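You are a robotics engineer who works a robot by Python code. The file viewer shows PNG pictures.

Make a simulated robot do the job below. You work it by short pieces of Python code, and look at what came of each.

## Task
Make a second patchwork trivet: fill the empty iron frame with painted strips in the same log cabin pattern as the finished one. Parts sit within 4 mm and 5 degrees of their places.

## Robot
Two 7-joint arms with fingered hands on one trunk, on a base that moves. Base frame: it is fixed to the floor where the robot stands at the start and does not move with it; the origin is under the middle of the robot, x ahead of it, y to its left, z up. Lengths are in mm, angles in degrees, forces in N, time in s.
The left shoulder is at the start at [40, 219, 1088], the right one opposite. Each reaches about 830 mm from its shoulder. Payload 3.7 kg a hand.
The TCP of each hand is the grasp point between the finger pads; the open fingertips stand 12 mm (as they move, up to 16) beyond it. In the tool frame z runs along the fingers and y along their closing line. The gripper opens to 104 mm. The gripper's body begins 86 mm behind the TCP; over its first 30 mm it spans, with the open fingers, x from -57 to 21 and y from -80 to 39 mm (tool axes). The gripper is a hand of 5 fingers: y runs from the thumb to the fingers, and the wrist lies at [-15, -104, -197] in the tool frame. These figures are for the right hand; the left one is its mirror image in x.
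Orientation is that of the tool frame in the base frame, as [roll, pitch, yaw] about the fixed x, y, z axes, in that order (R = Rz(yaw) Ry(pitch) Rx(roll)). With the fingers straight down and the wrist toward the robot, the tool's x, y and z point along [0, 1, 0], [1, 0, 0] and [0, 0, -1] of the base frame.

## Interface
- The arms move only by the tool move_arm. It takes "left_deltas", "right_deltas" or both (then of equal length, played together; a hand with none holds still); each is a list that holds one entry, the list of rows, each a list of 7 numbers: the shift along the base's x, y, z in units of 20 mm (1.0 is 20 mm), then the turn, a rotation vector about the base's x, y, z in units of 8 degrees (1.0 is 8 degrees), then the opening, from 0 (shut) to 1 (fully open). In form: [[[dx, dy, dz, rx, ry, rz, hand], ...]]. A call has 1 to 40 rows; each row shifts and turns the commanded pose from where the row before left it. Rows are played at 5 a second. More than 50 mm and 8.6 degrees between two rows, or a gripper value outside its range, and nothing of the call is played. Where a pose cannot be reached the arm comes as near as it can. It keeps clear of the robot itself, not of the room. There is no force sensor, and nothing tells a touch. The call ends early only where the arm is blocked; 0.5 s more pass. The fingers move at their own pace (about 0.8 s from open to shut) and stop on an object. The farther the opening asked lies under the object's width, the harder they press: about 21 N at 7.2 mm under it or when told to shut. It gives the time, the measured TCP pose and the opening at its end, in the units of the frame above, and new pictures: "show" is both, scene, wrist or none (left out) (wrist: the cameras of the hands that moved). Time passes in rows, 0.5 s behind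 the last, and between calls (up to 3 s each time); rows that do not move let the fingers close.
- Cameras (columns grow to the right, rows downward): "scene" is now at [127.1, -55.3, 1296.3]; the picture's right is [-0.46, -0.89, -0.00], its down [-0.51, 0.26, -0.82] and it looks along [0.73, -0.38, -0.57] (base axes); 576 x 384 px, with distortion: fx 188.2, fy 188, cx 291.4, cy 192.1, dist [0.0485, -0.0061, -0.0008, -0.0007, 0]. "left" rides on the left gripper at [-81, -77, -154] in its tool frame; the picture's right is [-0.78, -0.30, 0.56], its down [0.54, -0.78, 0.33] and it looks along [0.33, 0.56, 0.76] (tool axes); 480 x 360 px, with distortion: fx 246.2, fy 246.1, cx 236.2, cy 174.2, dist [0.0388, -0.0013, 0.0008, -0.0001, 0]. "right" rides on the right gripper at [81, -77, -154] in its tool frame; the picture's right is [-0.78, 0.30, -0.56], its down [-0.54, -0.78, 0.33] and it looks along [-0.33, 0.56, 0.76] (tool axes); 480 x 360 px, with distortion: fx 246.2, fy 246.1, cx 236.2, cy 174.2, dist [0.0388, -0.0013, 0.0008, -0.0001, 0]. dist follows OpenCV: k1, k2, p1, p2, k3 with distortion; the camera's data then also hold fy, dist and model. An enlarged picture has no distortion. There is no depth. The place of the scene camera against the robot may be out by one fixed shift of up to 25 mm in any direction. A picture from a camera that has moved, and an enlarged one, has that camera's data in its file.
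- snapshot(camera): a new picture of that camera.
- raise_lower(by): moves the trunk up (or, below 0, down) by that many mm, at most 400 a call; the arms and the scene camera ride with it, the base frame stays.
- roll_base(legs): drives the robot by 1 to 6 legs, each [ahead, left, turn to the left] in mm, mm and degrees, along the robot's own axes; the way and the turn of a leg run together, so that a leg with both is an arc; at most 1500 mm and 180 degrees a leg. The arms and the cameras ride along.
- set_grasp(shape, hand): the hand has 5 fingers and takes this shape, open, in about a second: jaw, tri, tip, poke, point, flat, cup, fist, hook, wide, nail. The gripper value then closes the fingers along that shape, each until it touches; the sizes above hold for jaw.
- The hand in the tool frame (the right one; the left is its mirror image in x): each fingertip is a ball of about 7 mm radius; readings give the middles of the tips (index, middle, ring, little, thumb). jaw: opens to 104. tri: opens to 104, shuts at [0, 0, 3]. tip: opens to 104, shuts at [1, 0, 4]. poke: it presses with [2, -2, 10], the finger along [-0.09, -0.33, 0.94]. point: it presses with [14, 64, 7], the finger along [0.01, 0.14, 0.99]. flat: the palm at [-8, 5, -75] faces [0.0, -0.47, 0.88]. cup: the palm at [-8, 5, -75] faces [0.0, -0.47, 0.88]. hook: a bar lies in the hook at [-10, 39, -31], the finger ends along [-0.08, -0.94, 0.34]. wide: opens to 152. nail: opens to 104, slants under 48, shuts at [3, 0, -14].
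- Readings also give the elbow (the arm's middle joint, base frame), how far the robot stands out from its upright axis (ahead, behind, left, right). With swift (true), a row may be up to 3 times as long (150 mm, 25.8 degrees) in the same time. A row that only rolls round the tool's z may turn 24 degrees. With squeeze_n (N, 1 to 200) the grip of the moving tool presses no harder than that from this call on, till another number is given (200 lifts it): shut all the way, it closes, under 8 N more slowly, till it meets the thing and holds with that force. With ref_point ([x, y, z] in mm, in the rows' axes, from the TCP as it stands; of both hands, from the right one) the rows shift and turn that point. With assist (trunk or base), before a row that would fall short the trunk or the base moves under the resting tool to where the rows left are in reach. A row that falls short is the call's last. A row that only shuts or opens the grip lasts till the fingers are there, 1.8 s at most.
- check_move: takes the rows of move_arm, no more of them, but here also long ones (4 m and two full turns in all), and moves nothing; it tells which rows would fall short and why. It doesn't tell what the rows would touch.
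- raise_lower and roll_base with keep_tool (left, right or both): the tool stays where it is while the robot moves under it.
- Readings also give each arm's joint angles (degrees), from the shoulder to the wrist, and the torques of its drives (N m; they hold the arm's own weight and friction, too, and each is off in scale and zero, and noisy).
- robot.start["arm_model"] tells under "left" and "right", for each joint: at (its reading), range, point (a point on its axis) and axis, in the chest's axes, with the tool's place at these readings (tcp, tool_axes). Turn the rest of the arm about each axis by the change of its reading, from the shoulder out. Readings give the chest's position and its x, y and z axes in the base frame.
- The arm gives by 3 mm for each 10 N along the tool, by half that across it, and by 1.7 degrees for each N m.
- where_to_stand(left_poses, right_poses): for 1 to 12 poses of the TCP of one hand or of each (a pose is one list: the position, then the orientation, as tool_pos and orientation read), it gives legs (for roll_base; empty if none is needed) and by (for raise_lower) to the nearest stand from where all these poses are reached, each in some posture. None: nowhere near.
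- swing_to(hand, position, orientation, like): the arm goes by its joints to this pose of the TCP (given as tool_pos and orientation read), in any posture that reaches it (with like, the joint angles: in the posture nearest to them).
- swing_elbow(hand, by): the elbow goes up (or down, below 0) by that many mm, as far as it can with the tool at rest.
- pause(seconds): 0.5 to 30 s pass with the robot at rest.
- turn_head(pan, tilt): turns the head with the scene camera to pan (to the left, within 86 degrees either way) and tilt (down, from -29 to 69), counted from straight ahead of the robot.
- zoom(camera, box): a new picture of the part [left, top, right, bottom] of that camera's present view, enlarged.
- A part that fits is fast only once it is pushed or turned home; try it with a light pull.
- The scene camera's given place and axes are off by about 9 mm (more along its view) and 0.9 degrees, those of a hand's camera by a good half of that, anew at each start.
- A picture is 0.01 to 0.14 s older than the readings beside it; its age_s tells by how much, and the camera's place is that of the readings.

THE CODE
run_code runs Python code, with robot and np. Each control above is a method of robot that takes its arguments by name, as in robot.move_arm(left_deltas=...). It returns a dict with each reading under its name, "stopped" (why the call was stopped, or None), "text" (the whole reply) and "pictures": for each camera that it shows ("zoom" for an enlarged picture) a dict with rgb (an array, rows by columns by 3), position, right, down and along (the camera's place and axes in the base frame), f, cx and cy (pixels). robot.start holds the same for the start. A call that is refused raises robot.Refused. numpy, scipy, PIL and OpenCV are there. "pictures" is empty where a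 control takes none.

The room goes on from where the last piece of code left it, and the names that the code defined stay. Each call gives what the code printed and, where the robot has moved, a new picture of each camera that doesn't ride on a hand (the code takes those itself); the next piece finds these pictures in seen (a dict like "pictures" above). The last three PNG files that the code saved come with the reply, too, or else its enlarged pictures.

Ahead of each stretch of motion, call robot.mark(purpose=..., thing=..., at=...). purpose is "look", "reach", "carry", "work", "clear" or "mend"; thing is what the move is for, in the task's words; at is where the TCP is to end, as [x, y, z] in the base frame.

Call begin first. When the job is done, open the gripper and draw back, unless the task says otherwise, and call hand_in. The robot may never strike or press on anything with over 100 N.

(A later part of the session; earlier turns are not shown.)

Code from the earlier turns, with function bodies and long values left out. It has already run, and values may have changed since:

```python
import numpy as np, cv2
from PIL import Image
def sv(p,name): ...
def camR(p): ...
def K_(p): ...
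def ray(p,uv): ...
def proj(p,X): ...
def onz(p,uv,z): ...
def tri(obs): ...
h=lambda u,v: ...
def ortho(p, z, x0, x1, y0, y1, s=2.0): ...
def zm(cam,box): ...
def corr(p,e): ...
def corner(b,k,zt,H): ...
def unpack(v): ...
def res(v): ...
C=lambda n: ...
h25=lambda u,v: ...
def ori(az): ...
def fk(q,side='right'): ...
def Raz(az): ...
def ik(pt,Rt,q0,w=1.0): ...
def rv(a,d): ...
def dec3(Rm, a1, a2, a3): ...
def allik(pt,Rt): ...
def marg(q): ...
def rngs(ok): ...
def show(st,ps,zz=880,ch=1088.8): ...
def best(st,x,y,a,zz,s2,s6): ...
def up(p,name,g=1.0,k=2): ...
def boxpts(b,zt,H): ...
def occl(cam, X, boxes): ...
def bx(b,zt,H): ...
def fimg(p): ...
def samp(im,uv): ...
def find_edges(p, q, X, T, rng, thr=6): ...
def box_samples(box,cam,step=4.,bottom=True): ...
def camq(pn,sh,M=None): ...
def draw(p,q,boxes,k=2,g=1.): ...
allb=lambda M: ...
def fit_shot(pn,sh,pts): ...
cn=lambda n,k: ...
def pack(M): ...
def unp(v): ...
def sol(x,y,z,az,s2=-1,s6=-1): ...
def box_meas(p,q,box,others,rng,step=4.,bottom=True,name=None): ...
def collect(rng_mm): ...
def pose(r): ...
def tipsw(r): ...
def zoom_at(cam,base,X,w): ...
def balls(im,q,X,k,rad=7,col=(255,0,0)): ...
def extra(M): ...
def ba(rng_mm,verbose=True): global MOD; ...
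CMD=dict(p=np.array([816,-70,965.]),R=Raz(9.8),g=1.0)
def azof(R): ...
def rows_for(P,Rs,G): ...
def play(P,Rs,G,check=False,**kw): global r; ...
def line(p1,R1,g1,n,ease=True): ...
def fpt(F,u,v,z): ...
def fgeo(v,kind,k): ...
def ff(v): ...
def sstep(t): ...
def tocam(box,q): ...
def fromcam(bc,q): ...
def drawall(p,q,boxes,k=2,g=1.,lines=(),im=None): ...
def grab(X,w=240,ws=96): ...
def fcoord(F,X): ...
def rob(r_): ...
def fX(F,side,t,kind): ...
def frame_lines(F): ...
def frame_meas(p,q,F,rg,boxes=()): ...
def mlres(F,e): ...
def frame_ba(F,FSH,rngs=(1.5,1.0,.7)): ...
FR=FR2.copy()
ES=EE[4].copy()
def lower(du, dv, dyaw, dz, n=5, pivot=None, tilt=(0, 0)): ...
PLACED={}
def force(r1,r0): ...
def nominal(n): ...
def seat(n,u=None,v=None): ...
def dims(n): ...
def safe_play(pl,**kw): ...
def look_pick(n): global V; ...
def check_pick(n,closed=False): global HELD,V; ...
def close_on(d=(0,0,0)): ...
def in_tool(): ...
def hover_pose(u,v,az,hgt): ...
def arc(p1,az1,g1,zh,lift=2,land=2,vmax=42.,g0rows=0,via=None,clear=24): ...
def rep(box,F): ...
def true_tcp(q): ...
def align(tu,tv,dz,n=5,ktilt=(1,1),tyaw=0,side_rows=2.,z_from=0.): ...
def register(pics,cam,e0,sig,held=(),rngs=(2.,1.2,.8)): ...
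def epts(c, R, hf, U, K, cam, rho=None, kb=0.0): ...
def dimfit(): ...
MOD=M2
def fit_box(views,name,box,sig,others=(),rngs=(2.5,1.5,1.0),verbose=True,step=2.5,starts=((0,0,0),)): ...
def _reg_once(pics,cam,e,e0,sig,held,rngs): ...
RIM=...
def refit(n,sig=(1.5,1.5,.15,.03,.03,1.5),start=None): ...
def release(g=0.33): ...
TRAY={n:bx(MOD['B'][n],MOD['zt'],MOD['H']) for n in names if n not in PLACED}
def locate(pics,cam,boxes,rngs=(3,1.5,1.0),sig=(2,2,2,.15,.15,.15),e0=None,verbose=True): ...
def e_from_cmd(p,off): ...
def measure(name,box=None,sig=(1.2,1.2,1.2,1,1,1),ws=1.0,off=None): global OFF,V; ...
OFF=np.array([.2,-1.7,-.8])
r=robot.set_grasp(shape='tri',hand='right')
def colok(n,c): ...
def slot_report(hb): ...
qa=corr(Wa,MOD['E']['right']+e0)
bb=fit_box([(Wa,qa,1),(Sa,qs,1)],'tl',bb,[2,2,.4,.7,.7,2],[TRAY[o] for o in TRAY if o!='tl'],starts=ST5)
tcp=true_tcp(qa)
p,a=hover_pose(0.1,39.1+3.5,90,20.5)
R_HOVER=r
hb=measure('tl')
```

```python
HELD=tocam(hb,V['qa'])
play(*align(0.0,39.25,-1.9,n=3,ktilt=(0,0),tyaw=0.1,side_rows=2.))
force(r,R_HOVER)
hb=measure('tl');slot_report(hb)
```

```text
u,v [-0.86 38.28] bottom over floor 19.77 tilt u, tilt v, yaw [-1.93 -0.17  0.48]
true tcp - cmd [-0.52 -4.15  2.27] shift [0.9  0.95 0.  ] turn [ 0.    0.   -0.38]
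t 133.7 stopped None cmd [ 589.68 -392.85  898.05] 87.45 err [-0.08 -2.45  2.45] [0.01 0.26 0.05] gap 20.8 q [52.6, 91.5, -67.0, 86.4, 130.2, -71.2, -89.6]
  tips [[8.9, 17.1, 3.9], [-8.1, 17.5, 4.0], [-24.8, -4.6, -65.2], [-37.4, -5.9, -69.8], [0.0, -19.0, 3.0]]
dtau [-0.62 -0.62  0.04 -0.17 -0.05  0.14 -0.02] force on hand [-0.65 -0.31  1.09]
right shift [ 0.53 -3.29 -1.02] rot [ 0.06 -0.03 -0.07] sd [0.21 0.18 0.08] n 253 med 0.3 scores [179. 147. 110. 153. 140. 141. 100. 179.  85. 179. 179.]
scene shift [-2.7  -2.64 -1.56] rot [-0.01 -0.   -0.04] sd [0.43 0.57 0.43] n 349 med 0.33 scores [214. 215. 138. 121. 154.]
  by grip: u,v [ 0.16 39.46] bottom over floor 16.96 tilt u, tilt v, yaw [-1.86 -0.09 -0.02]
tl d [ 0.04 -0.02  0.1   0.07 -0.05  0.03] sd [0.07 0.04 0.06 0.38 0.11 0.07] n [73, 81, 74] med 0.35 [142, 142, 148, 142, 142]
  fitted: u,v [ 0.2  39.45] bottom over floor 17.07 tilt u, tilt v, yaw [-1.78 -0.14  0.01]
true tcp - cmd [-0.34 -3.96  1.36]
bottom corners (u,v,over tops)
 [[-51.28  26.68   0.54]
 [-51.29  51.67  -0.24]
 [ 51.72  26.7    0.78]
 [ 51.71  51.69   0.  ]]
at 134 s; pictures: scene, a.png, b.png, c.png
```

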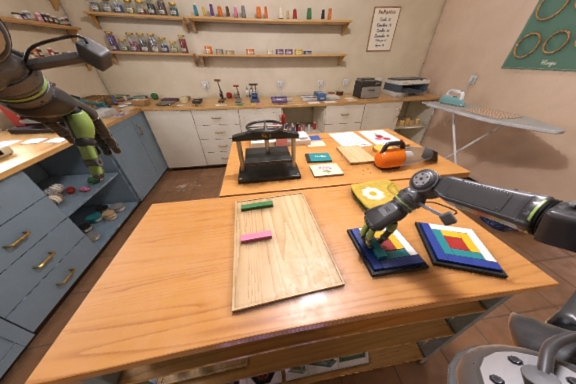

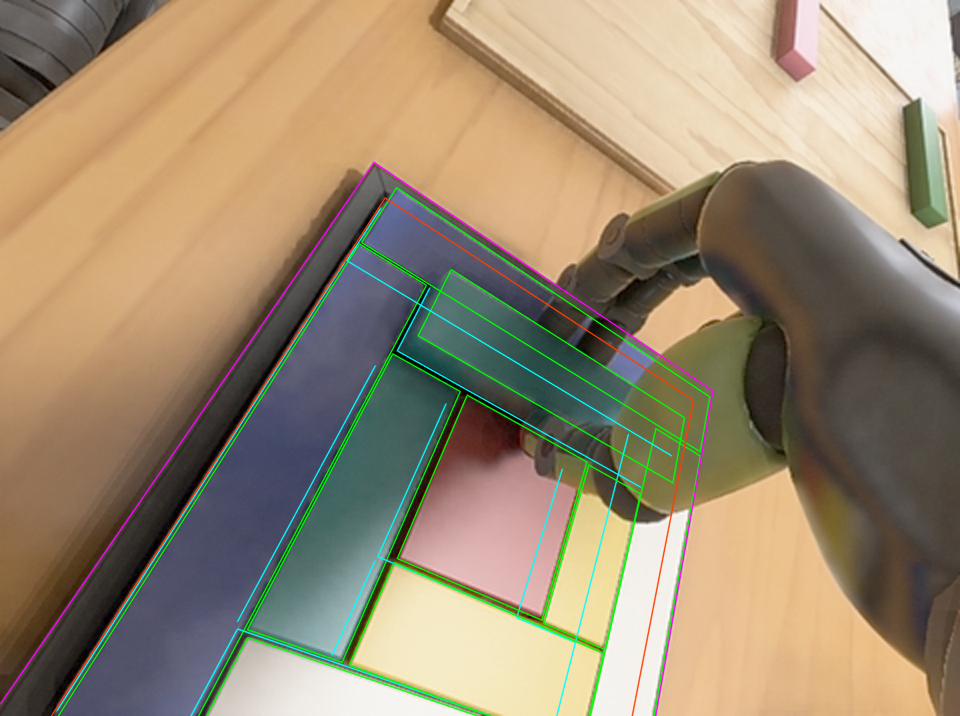

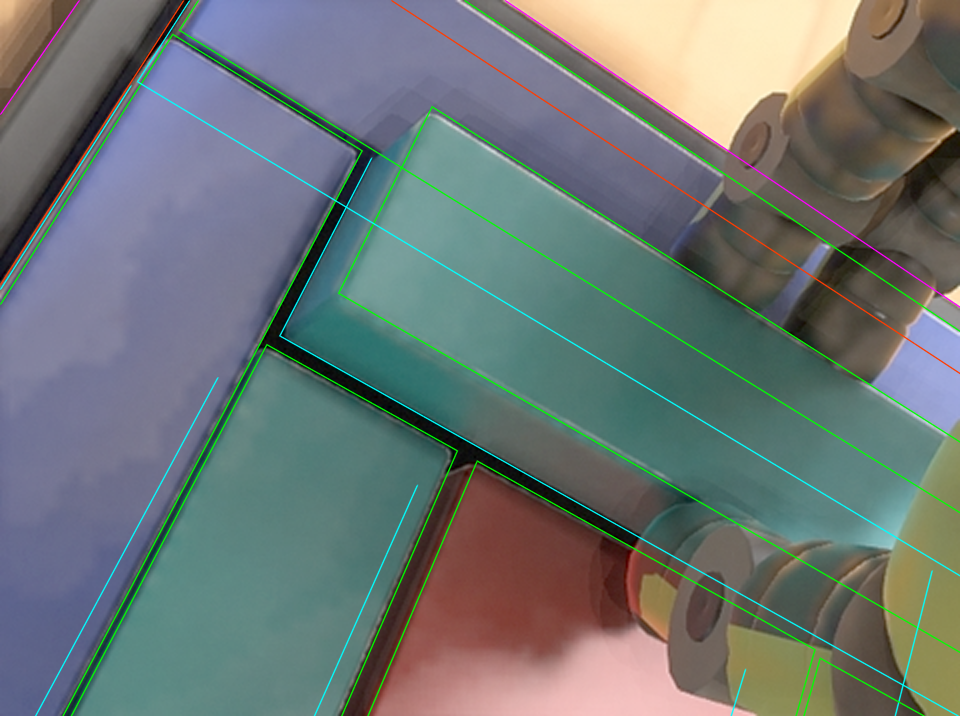

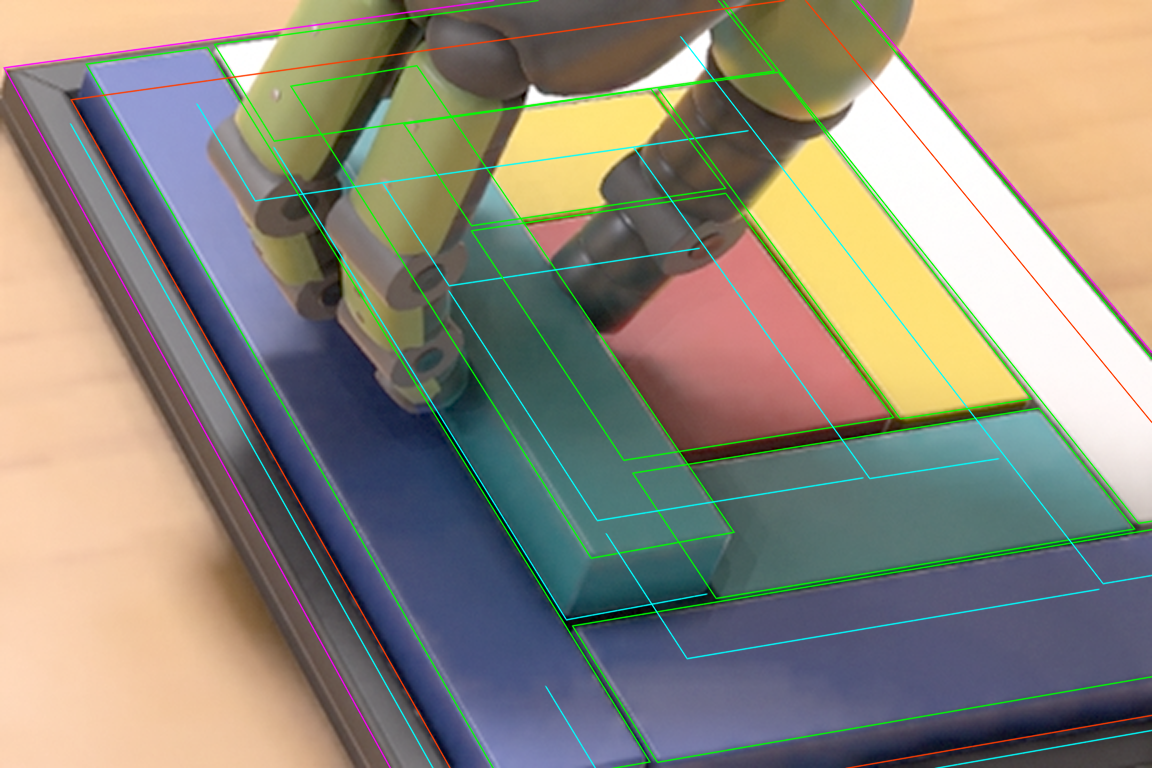

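```python
HELD=tocam(hb,V['qa'])
play(*align(0.2,39.45,-4.6,n=4,ktilt=(0,0),tyaw=0.0,side_rows=1.))
force(r,R_HOVER)
hb=measure('tl');slot_report(hb)
```

```text
u,v [ 0.2  39.45] bottom over floor 17.07 tilt u, tilt v, yaw [-1.78 -0.14  0.01]
true tcp - cmd [-0.34 -3.96  1.36] shift [0. 0. 0.] turn [ 0.    0.   -0.01]
t 134.8 stopped None cmd [ 589.69 -392.85  893.45] 87.44 err [-0.19 -1.75  2.35] [0.01 0.26 0.16] gap 20.8 q [52.2, 91.2, -67.3, 86.0, 130.4, -70.7, -90.1]
  tips [[8.9, 17.1, 3.9], [-8.1, 17.5, 4.0], [-24.8, -4.6, -65.2], [-37.4, -5.9, -69.8], [0.0, -19.0, 3.0]]
dtau [-0.62 -0.52 -0.19 -0.58  0.02  0.17 -0.05] force on hand [-0.8  -0.22  1.16]
right shift [ 0.45 -2.57 -0.26] rot [ 0.13 -0.02 -0.04] sd [0.2  0.17 0.08] n 253 med 0.26 scores [177. 140. 113. 151. 182. 138. 104. 183.  83. 178. 177.]
scene shift [-2.75 -2.77 -1.43] rot [-0.01 -0.02 -0.03] sd [0.42 0.57 0.42] n 350 med 0.33 scores [219. 221. 155. 126. 155.]
  by grip: u,v [ 0.48 39.5 ] bottom over floor 12.55 tilt u, tilt v, yaw [-1.8  -0.11  0.05]
tl d [-0.01 -0.12  0.27 -0.13 -0.33 -0.16] sd [0.08 0.04 0.07 0.41 0.13 0.08] n [57, 61, 57] med 0.36 [104, 108, 108, 104, 109]
  fitted: u,v [ 0.47 39.37] bottom over floor 12.82 tilt u, tilt v, yaw [-1.92 -0.44 -0.12]
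true tcp - cmd [-0.05 -3.92  1.45]
bottom corners (u,v,over tops)
 [[-50.99  26.7   -3.95]
 [-50.94  51.68  -4.79]
 [ 52.01  26.5   -3.16]
 [ 52.06  51.49  -4.  ]]
at 135 s; pictures: scene, a.png, b.png, c.png
```

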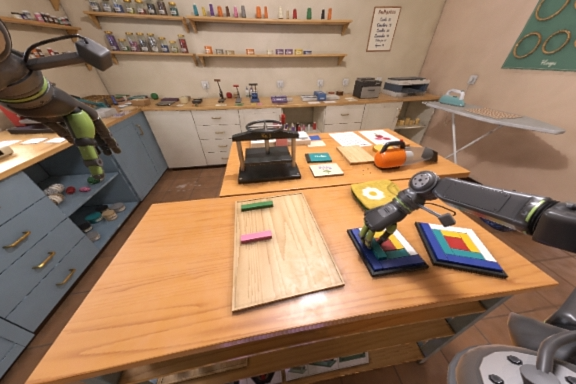

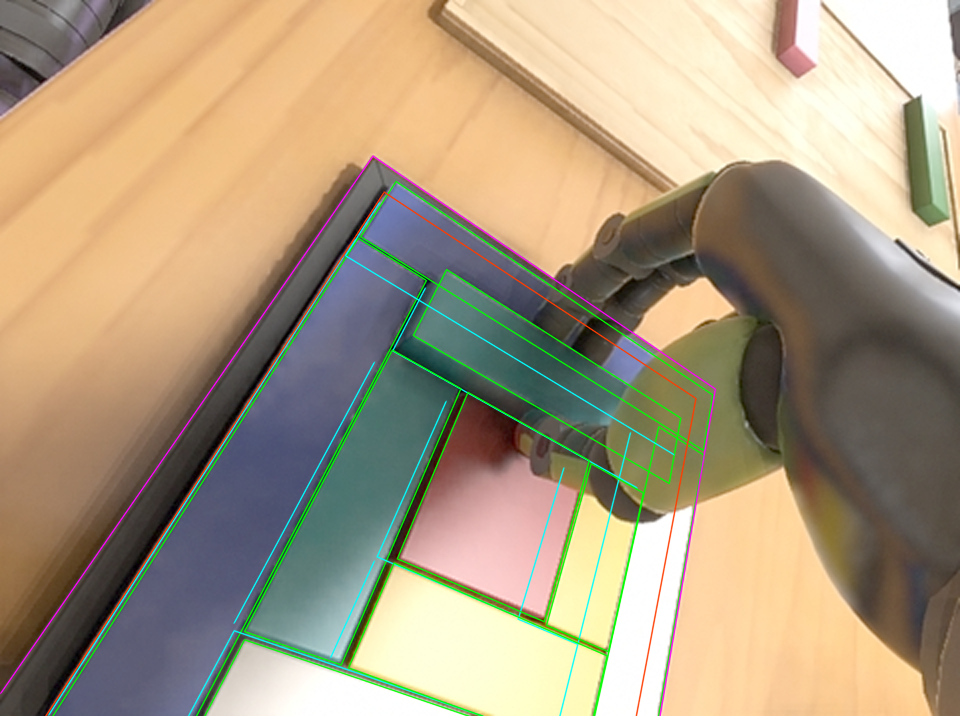

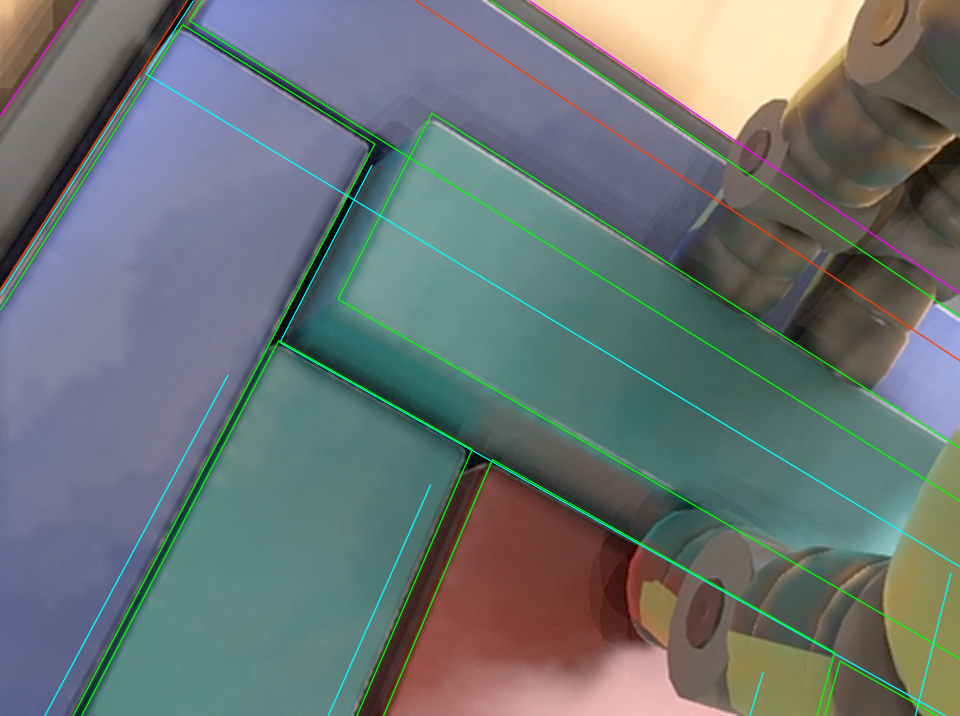

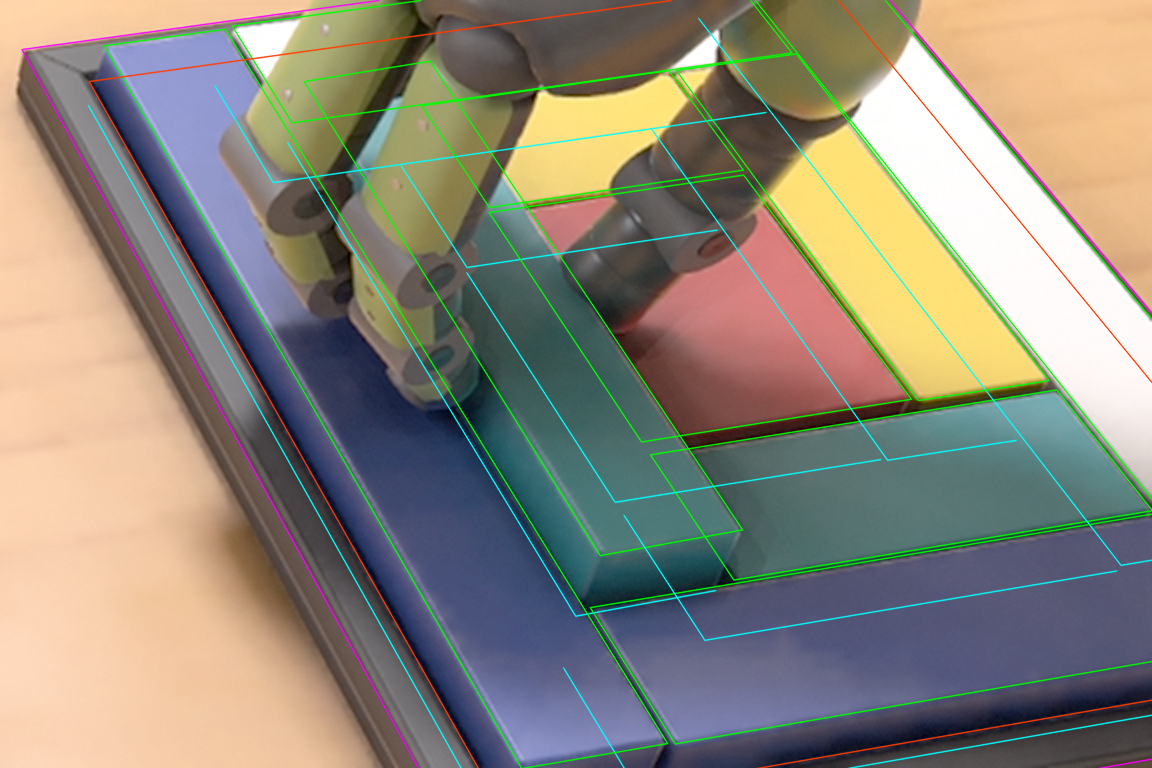

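```python
robot.mark(purpose='clear',thing='long teal strip',at=[589.7,-392.9,893.5])
release(0.285)
hb=measure('tl',box=seat('tl',0.3,39.1),sig=(1.5,1.5,1.5,.5,.5,1.5));slot_report(hb)
```

```text
t 136.1 stopped None cmd [ 589.69 -392.85  893.45] 87.44 err [ 0.01 -1.75  2.65] [0.01 0.16 0.06] gap 29.3 q [52.3, 91.3, -67.3, 86.0, 130.4, -70.7, -90.1]
  tips [[8.4, 22.3, 3.3], [-9.5, 22.5, 3.6], [-25.0, -6.8, -58.2], [-37.0, -8.4, -64.9], [-0.3, -23.4, 2.9]]
right shift [ 0.45 -2.63 -0.8 ] rot [ 0.14 -0.03 -0.03] sd [0.2  0.17 0.08] n 265 med 0.25 scores [194. 159. 128. 153. 198. 147. 123. 189.  97. 194. 194.]
scene shift [-2.65 -2.65 -1.48] rot [-0.01 -0.01 -0.03] sd [0.4  0.57 0.44] n 377 med 0.33 scores [175. 237. 174. 136. 176.]
tl d [ 0.65 -0.65  0.61 -0.63 -0.81 -0.09] sd [0.13 0.03 0.05 0.33 0.1  0.06] n [57, 55, 64] med 0.21 [128, 133, 128, 134, 127]
  fitted: u,v [ 0.97 38.47] bottom over floor 0.61 tilt u, tilt v, yaw [-0.6  -0.83 -0.08]
true tcp - cmd [-0.01 -4.02  1.22]
bottom corners (u,v,over tops)
 [[-50.42  25.96 -16.81]
 [-50.38  50.96 -17.08]
 [ 52.57  25.81 -15.31]
 [ 52.61  50.81 -15.57]]
at 136 s; pictures: scene, a.png, b.png, c.png
```

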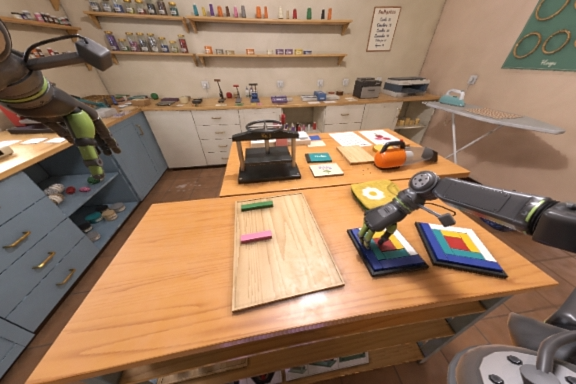

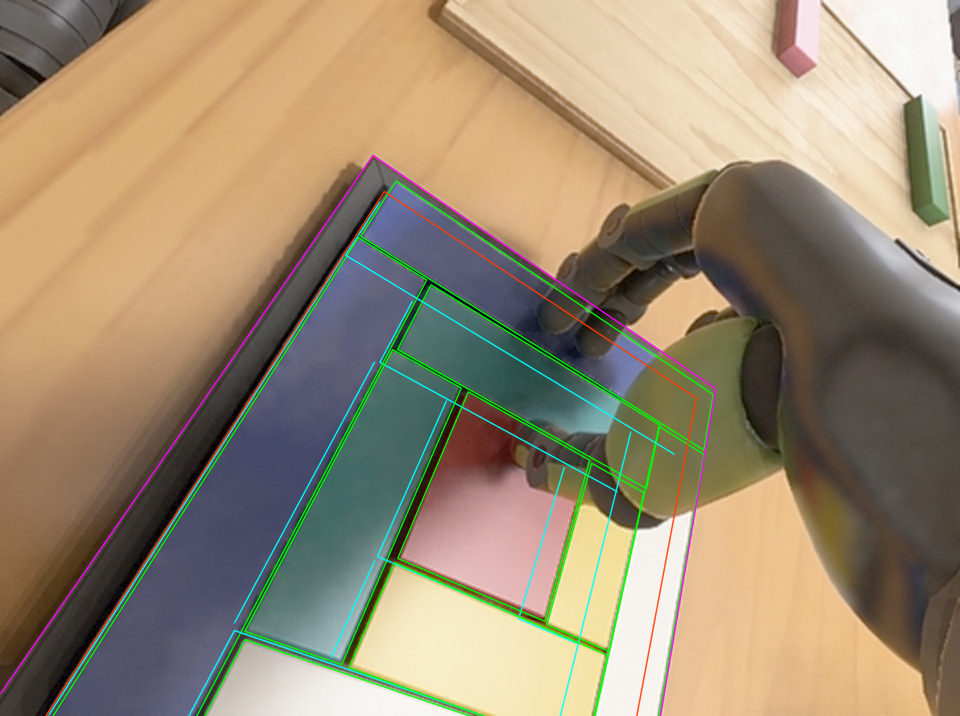

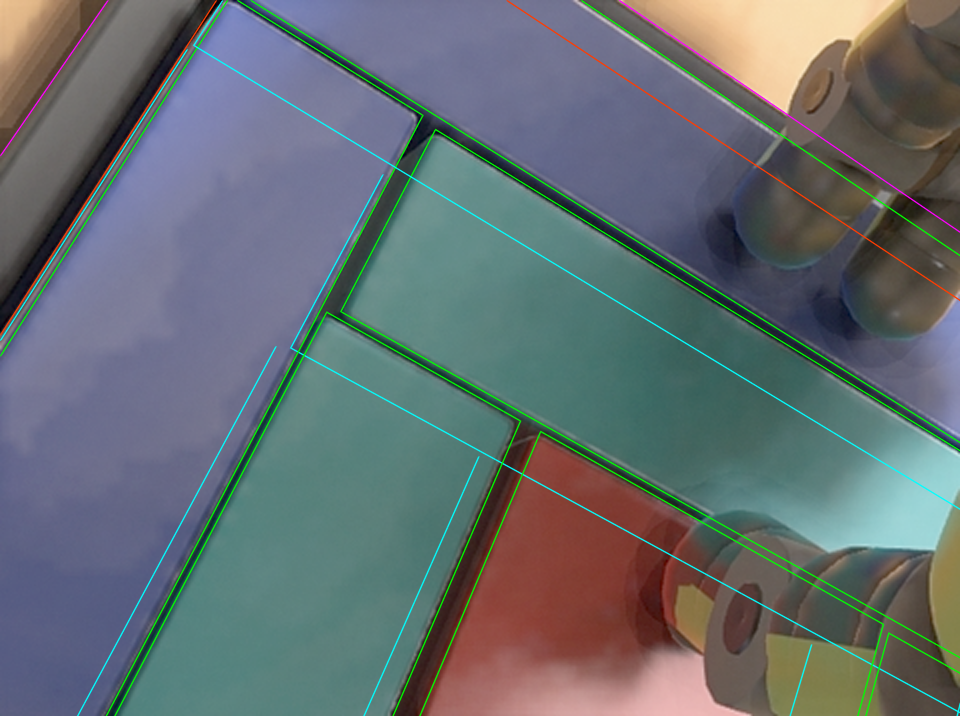

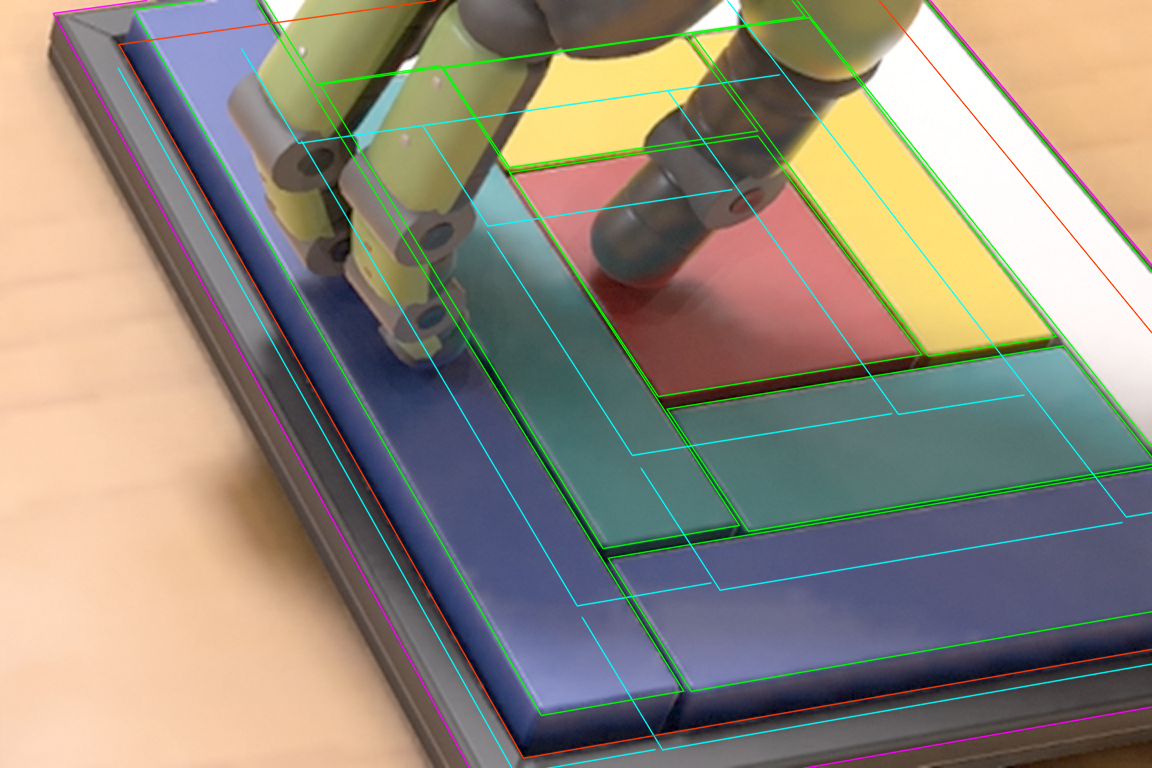

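```python
PLACED['tl']=hb;TRAY.pop('tl',None)
p0=CMD['p'].copy();p1=np.array([575.,-430.,1060.]);n=9;k=np.arange(1,n+1);sz=sstep(k/n);sl=sstep(np.clip((k-2)/(n-2),0,1))
P=[np.r_[p0[:2]+(p1-p0)[:2]*a,p0[2]+(p1-p0)[2]*b_] for a,b_ in zip(sl,sz)]
G=[0.285+(1-0.285)*float(a) for a in sl]
robot.mark(purpose='clear',thing='second trivet',at=[float(x) for x in p1])
safe_play((P,[CMD['R']]*n,G))
Sf=robot.snapshot(camera='scene')['pictures']['scene'];Wf=robot.snapshot(camera='right')['pictures']['right']
Sz=zoom_at('scene',Sf,fpt(FR,0,0,FR[3]+5),96)
Sboth=zm('scene',[340,185,520,305])
Wz=zoom_at('right',Wf,fpt(FR,0,0,FR[3]+8),200)
Image.fromarray(Sboth['rgb']).save('a.png');Image.fromarray(Sz['rgb']).save('b.png');Image.fromarray(Wz['rgb']).save('c.png')
```

```text
t 138.4 stopped None cmd [ 575. -430. 1060.] 87.44 err [ 0.  -2.4  1.7] [0.01 0.16 0.06] gap 97.2 q [63.2, 94.4, -48.8, 81.6, 127.1, -98.3, -77.4]
  tips [[7.8, 57.7, 2.9], [-7.3, 59.0, 4.7], [-24.8, -6.9, -55.4], [-36.9, -7.6, -62.7], [-0.4, -60.1, 0.5]]
at 139 s; pictures: scene, a.png, b.png, c.png
```

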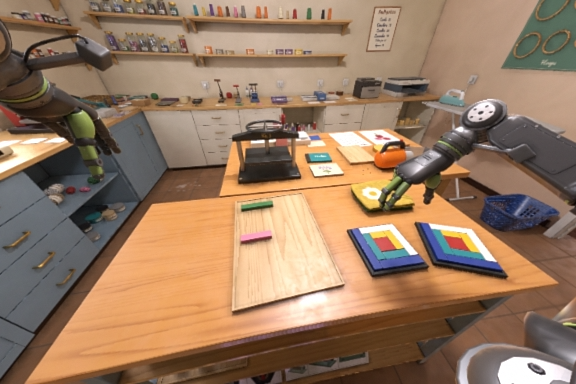

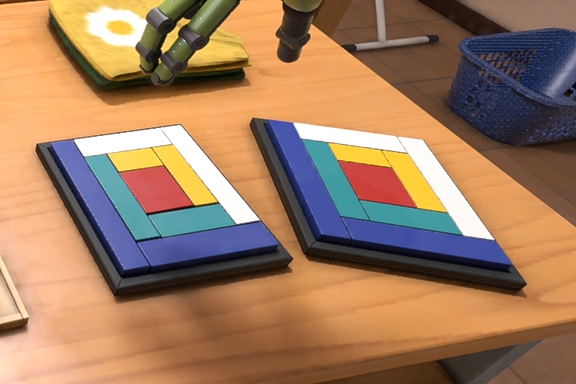

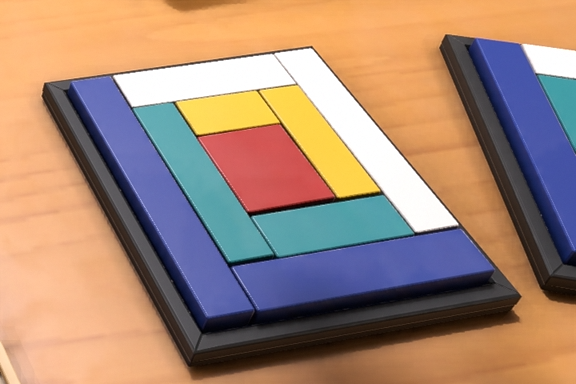

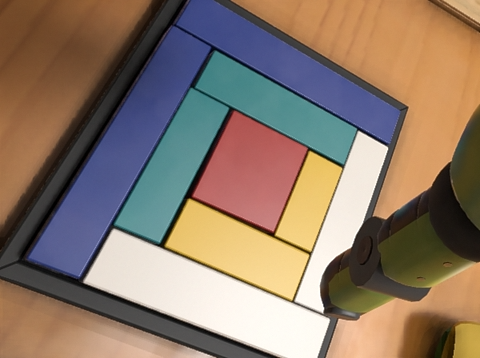

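```python
Wz=zoom_at('right',Wf,fpt(FR,0,0,FR[3]+8),260)
e0=e_from_cmd(Wf,OFF)
ew=register([Wz],'right',e0,[2,2,2,.15,.15,.15]);es=register([Sz],'scene',ES,[1.5,1.5,1.5,.06,.06,.06])
qw=corr(Wz,MOD['E']['right']+ew);qz=corr(Sz,MOD['E']['scene']+es)
FIN={}
for n in PLACED:
    oth=[PLACED[o] for o in PLACED if o!=n]+RIM
    FIN[n]=fit_box([(Wz,qw,1),(Sz,qz,1)],n,PLACED[n],(1.5,1.5,1.5,.7,.7,1.5),oth,rngs=(1.5,1.))
    print('  ',n,'nominal',nominal(n)[:2],end=' ');rep(FIN[n],FR)
Image.fromarray(drawall(Wz,qw,list(FIN.values()),2,.6,frame_lines(FR))).save('a.png')
Sr=zm('scene',[408,203,516,287])
Image.fromarray(np.hstack([Sz['rgb'],np.array(Image.fromarray(Sr['rgb']).resize((int(384*Sr['rgb'].shape[1]/Sr['rgb'].shape[0]),384)))])).save('b.png')
```

```text
right shift [ 0.82 -2.4  -0.9 ] rot [ 0.03 -0.09 -0.  ] sd [0.33 0.31 0.1 ] n 525 med 0.43 scores [295. 300. 219. 126. 297. 192. 299. 300. 158. 296. 303.]
scene shift [-2.81 -2.81 -1.47] rot [ 0.   -0.01 -0.01] sd [0.35 0.51 0.34] n 523 med 0.29 scores [339. 343. 244. 331. 344.]
ws d [ 0.21  0.2  -0.27 -0.13  0.13 -0.1 ] sd [0.06 0.06 0.07 0.15 0.42 0.12] n [36, 61] med 0.14 [84]
   ws nominal (65, 0) u,v [65.66 -0.39] bottom over floor -0.25 tilt u, tilt v, yaw [-0.14  0.12 -0.26]
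bs d [-0.23  0.06  0.14  0.02  0.18  0.  ] sd [0.04 0.05 0.07 0.08 0.26 0.04] n [83, 127] med 0.27 [145]
   bs nominal (-65, -13) u,v [-65.44 -12.89] bottom over floor 0.37 tilt u, tilt v, yaw [0.01 0.17 0.07]
ys d [ 0.12  0.22 -0.15 -0.28 -0.21  0.04] sd [0.18 0.05 0.13 0.57 0.48 0.31] n [30, 30] med 0.16 [57]
   ys nominal (39, 0) u,v [40.41 -0.52] bottom over floor -0.15 tilt u, tilt v, yaw [-0.27 -0.22  0.04]
ts d [-0.13 -0.57  0.47 -0.82  0.52 -0.24] sd [0.05 0.06 0.07 0.18 0.31 0.1 ] n [41, 80] med 0.31 [86]
   ts nominal (-39, -13) u,v [-39.56 -13.77] bottom over floor 0.48 tilt u, tilt v, yaw [-0.84  0.49 -0.2 ]
rd d [ 0.47 -0.54  1.04 -0.62 -0.72  0.26] sd [0.08 0.03 0.07 0.24 0.21 0.13] n [46, 80] med 0.78 [57]
   rd nominal (0, 0) u,v [ 1.69 -0.62] bottom over floor 1.04 tilt u, tilt v, yaw [-0.59 -0.74  0.27]
wl d [ 0.13 -0.11 -0.13 -0.04 -0.02  0.03] sd [0.06 0.04 0.06 0.28 0.05 0.02] n [121, 97] med 0.34 [150]
   wl nominal (13, -65) u,v [ 13.63 -65.72] bottom over floor -0.17 tilt u, tilt v, yaw [-0.04 -0.03  0.06]
bl d [ 0.42  0.11  0.27 -0.27 -0.12 -0.05] sd [0.07 0.02 0.04 0.27 0.05 0.03] n [141, 152] med 0.26 [212]
   bl nominal (0, 65) u,v [ 0.52 65.18] bottom over floor 0.27 tilt u, tilt v, yaw [-0.26 -0.12 -0.05]
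yl d [ 0.49 -0.42  0.66 -2.63  0.87  0.08] sd [0.1  0.04 0.06 0.42 0.12 0.06] n [49, 66] med 0.45 [64]
   yl nominal (13, -39) u,v [ 14.35 -40.06] bottom over floor 0.71 tilt u, tilt v, yaw [-2.86  0.42 -0.43]
tl d [ 0.53 -0.14  0.02 -1.18 -0.23 -0.06] sd [0.07 0.03 0.05 0.35 0.08 0.04] n [98, 103] med 0.24 [130]
   tl nominal (0, 39) u,v [ 1.51 38.35] bottom over floor 0.62 tilt u, tilt v, yaw [-1.77 -1.1  -0.13]
at 139 s; pictures: a.png, b.png
```

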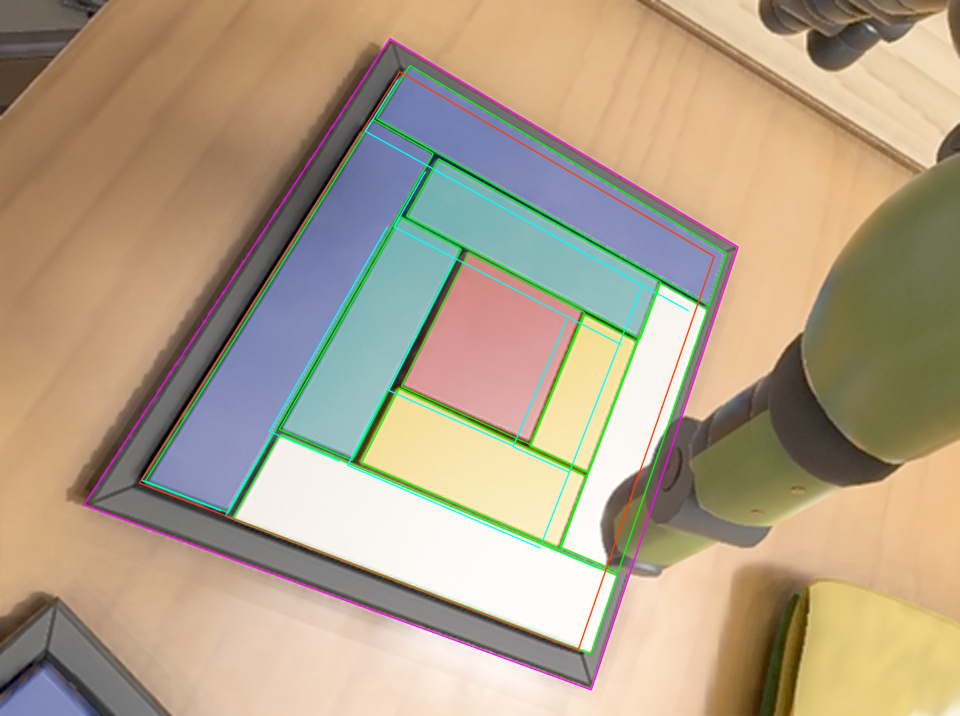

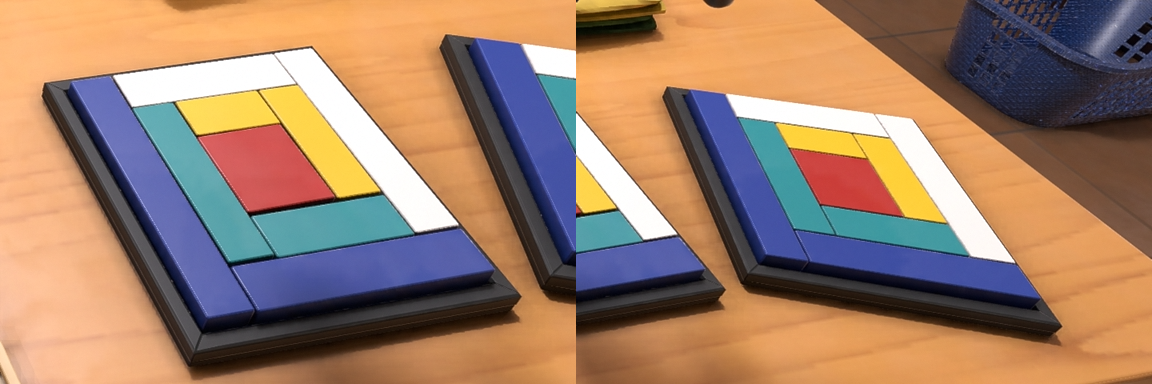

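```python
S1=zoom_at('scene',Sf,fpt(FR,0,-10,FR[3]+8),64)
W1=zoom_at('right',Wf,fpt(FR,0,-10,FR[3]+8),110)
def big(p): return Image.fromarray(p['rgb']).resize((p['rgb'].shape[1]*2,p['rgb'].shape[0]*2),Image.LANCZOS)
big(S1).save('a.png');big(W1).save('b.png')
flat=[seat(n,*fcoord(FR,PLACED[n][0])[0][:2]) for n in PLACED]
Image.fromarray(drawall(S1,corr(S1,MOD['E']['scene']+es),flat,2,.8)).save('c.png')
```

```text
at 139 s; pictures: a.png, b.png, c.png
```

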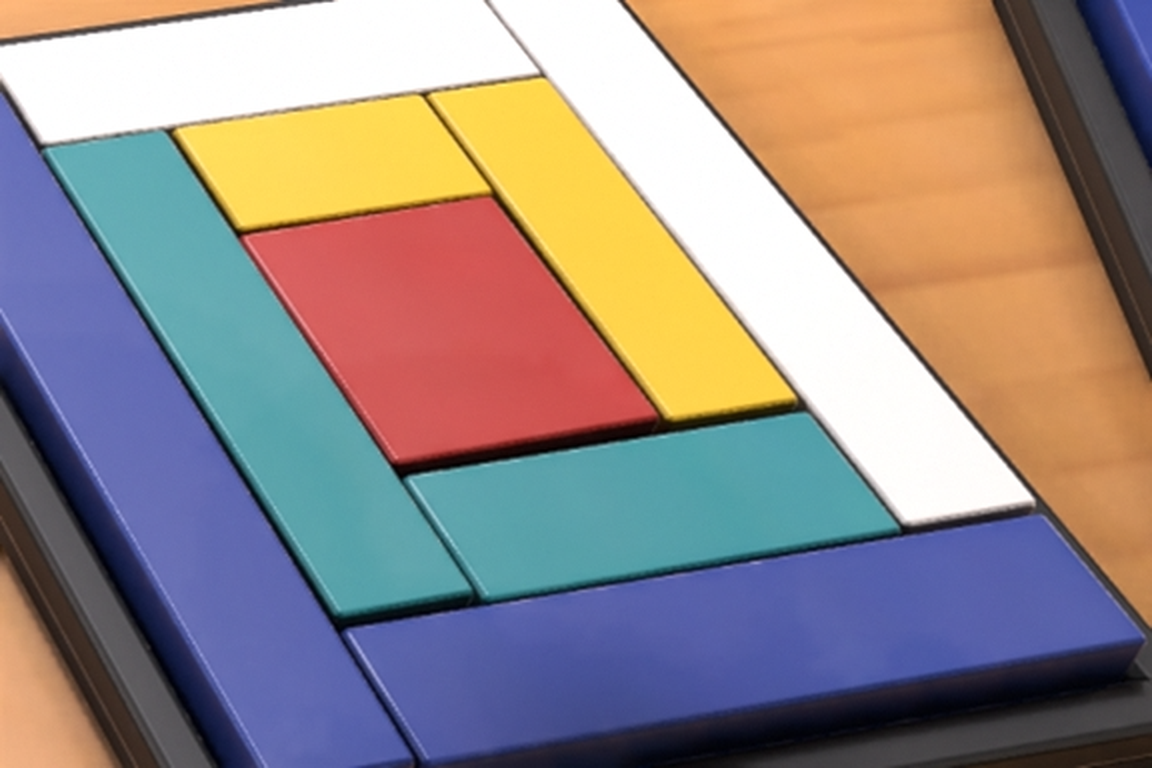

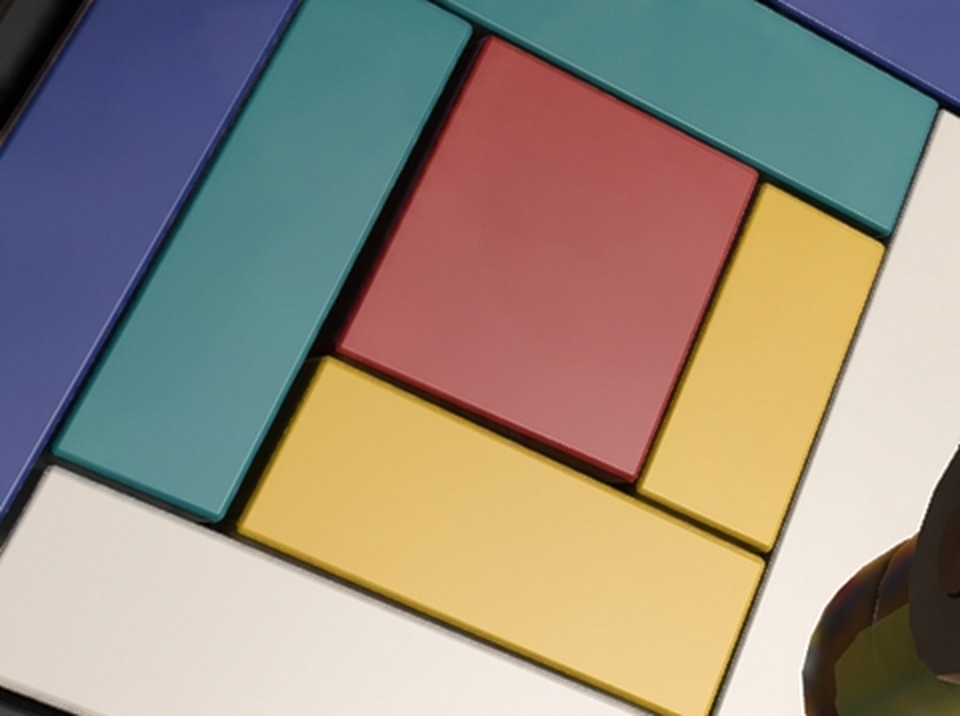

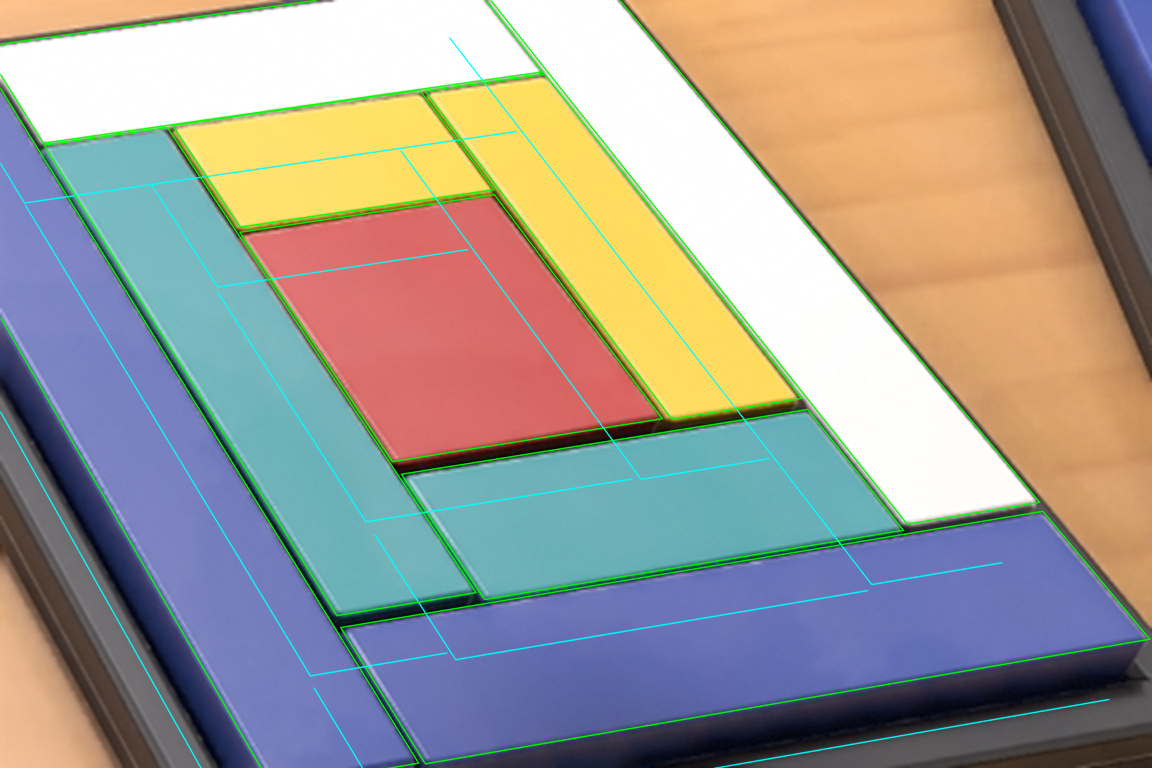

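Request:
hand_in()

```text
Handed in.
```

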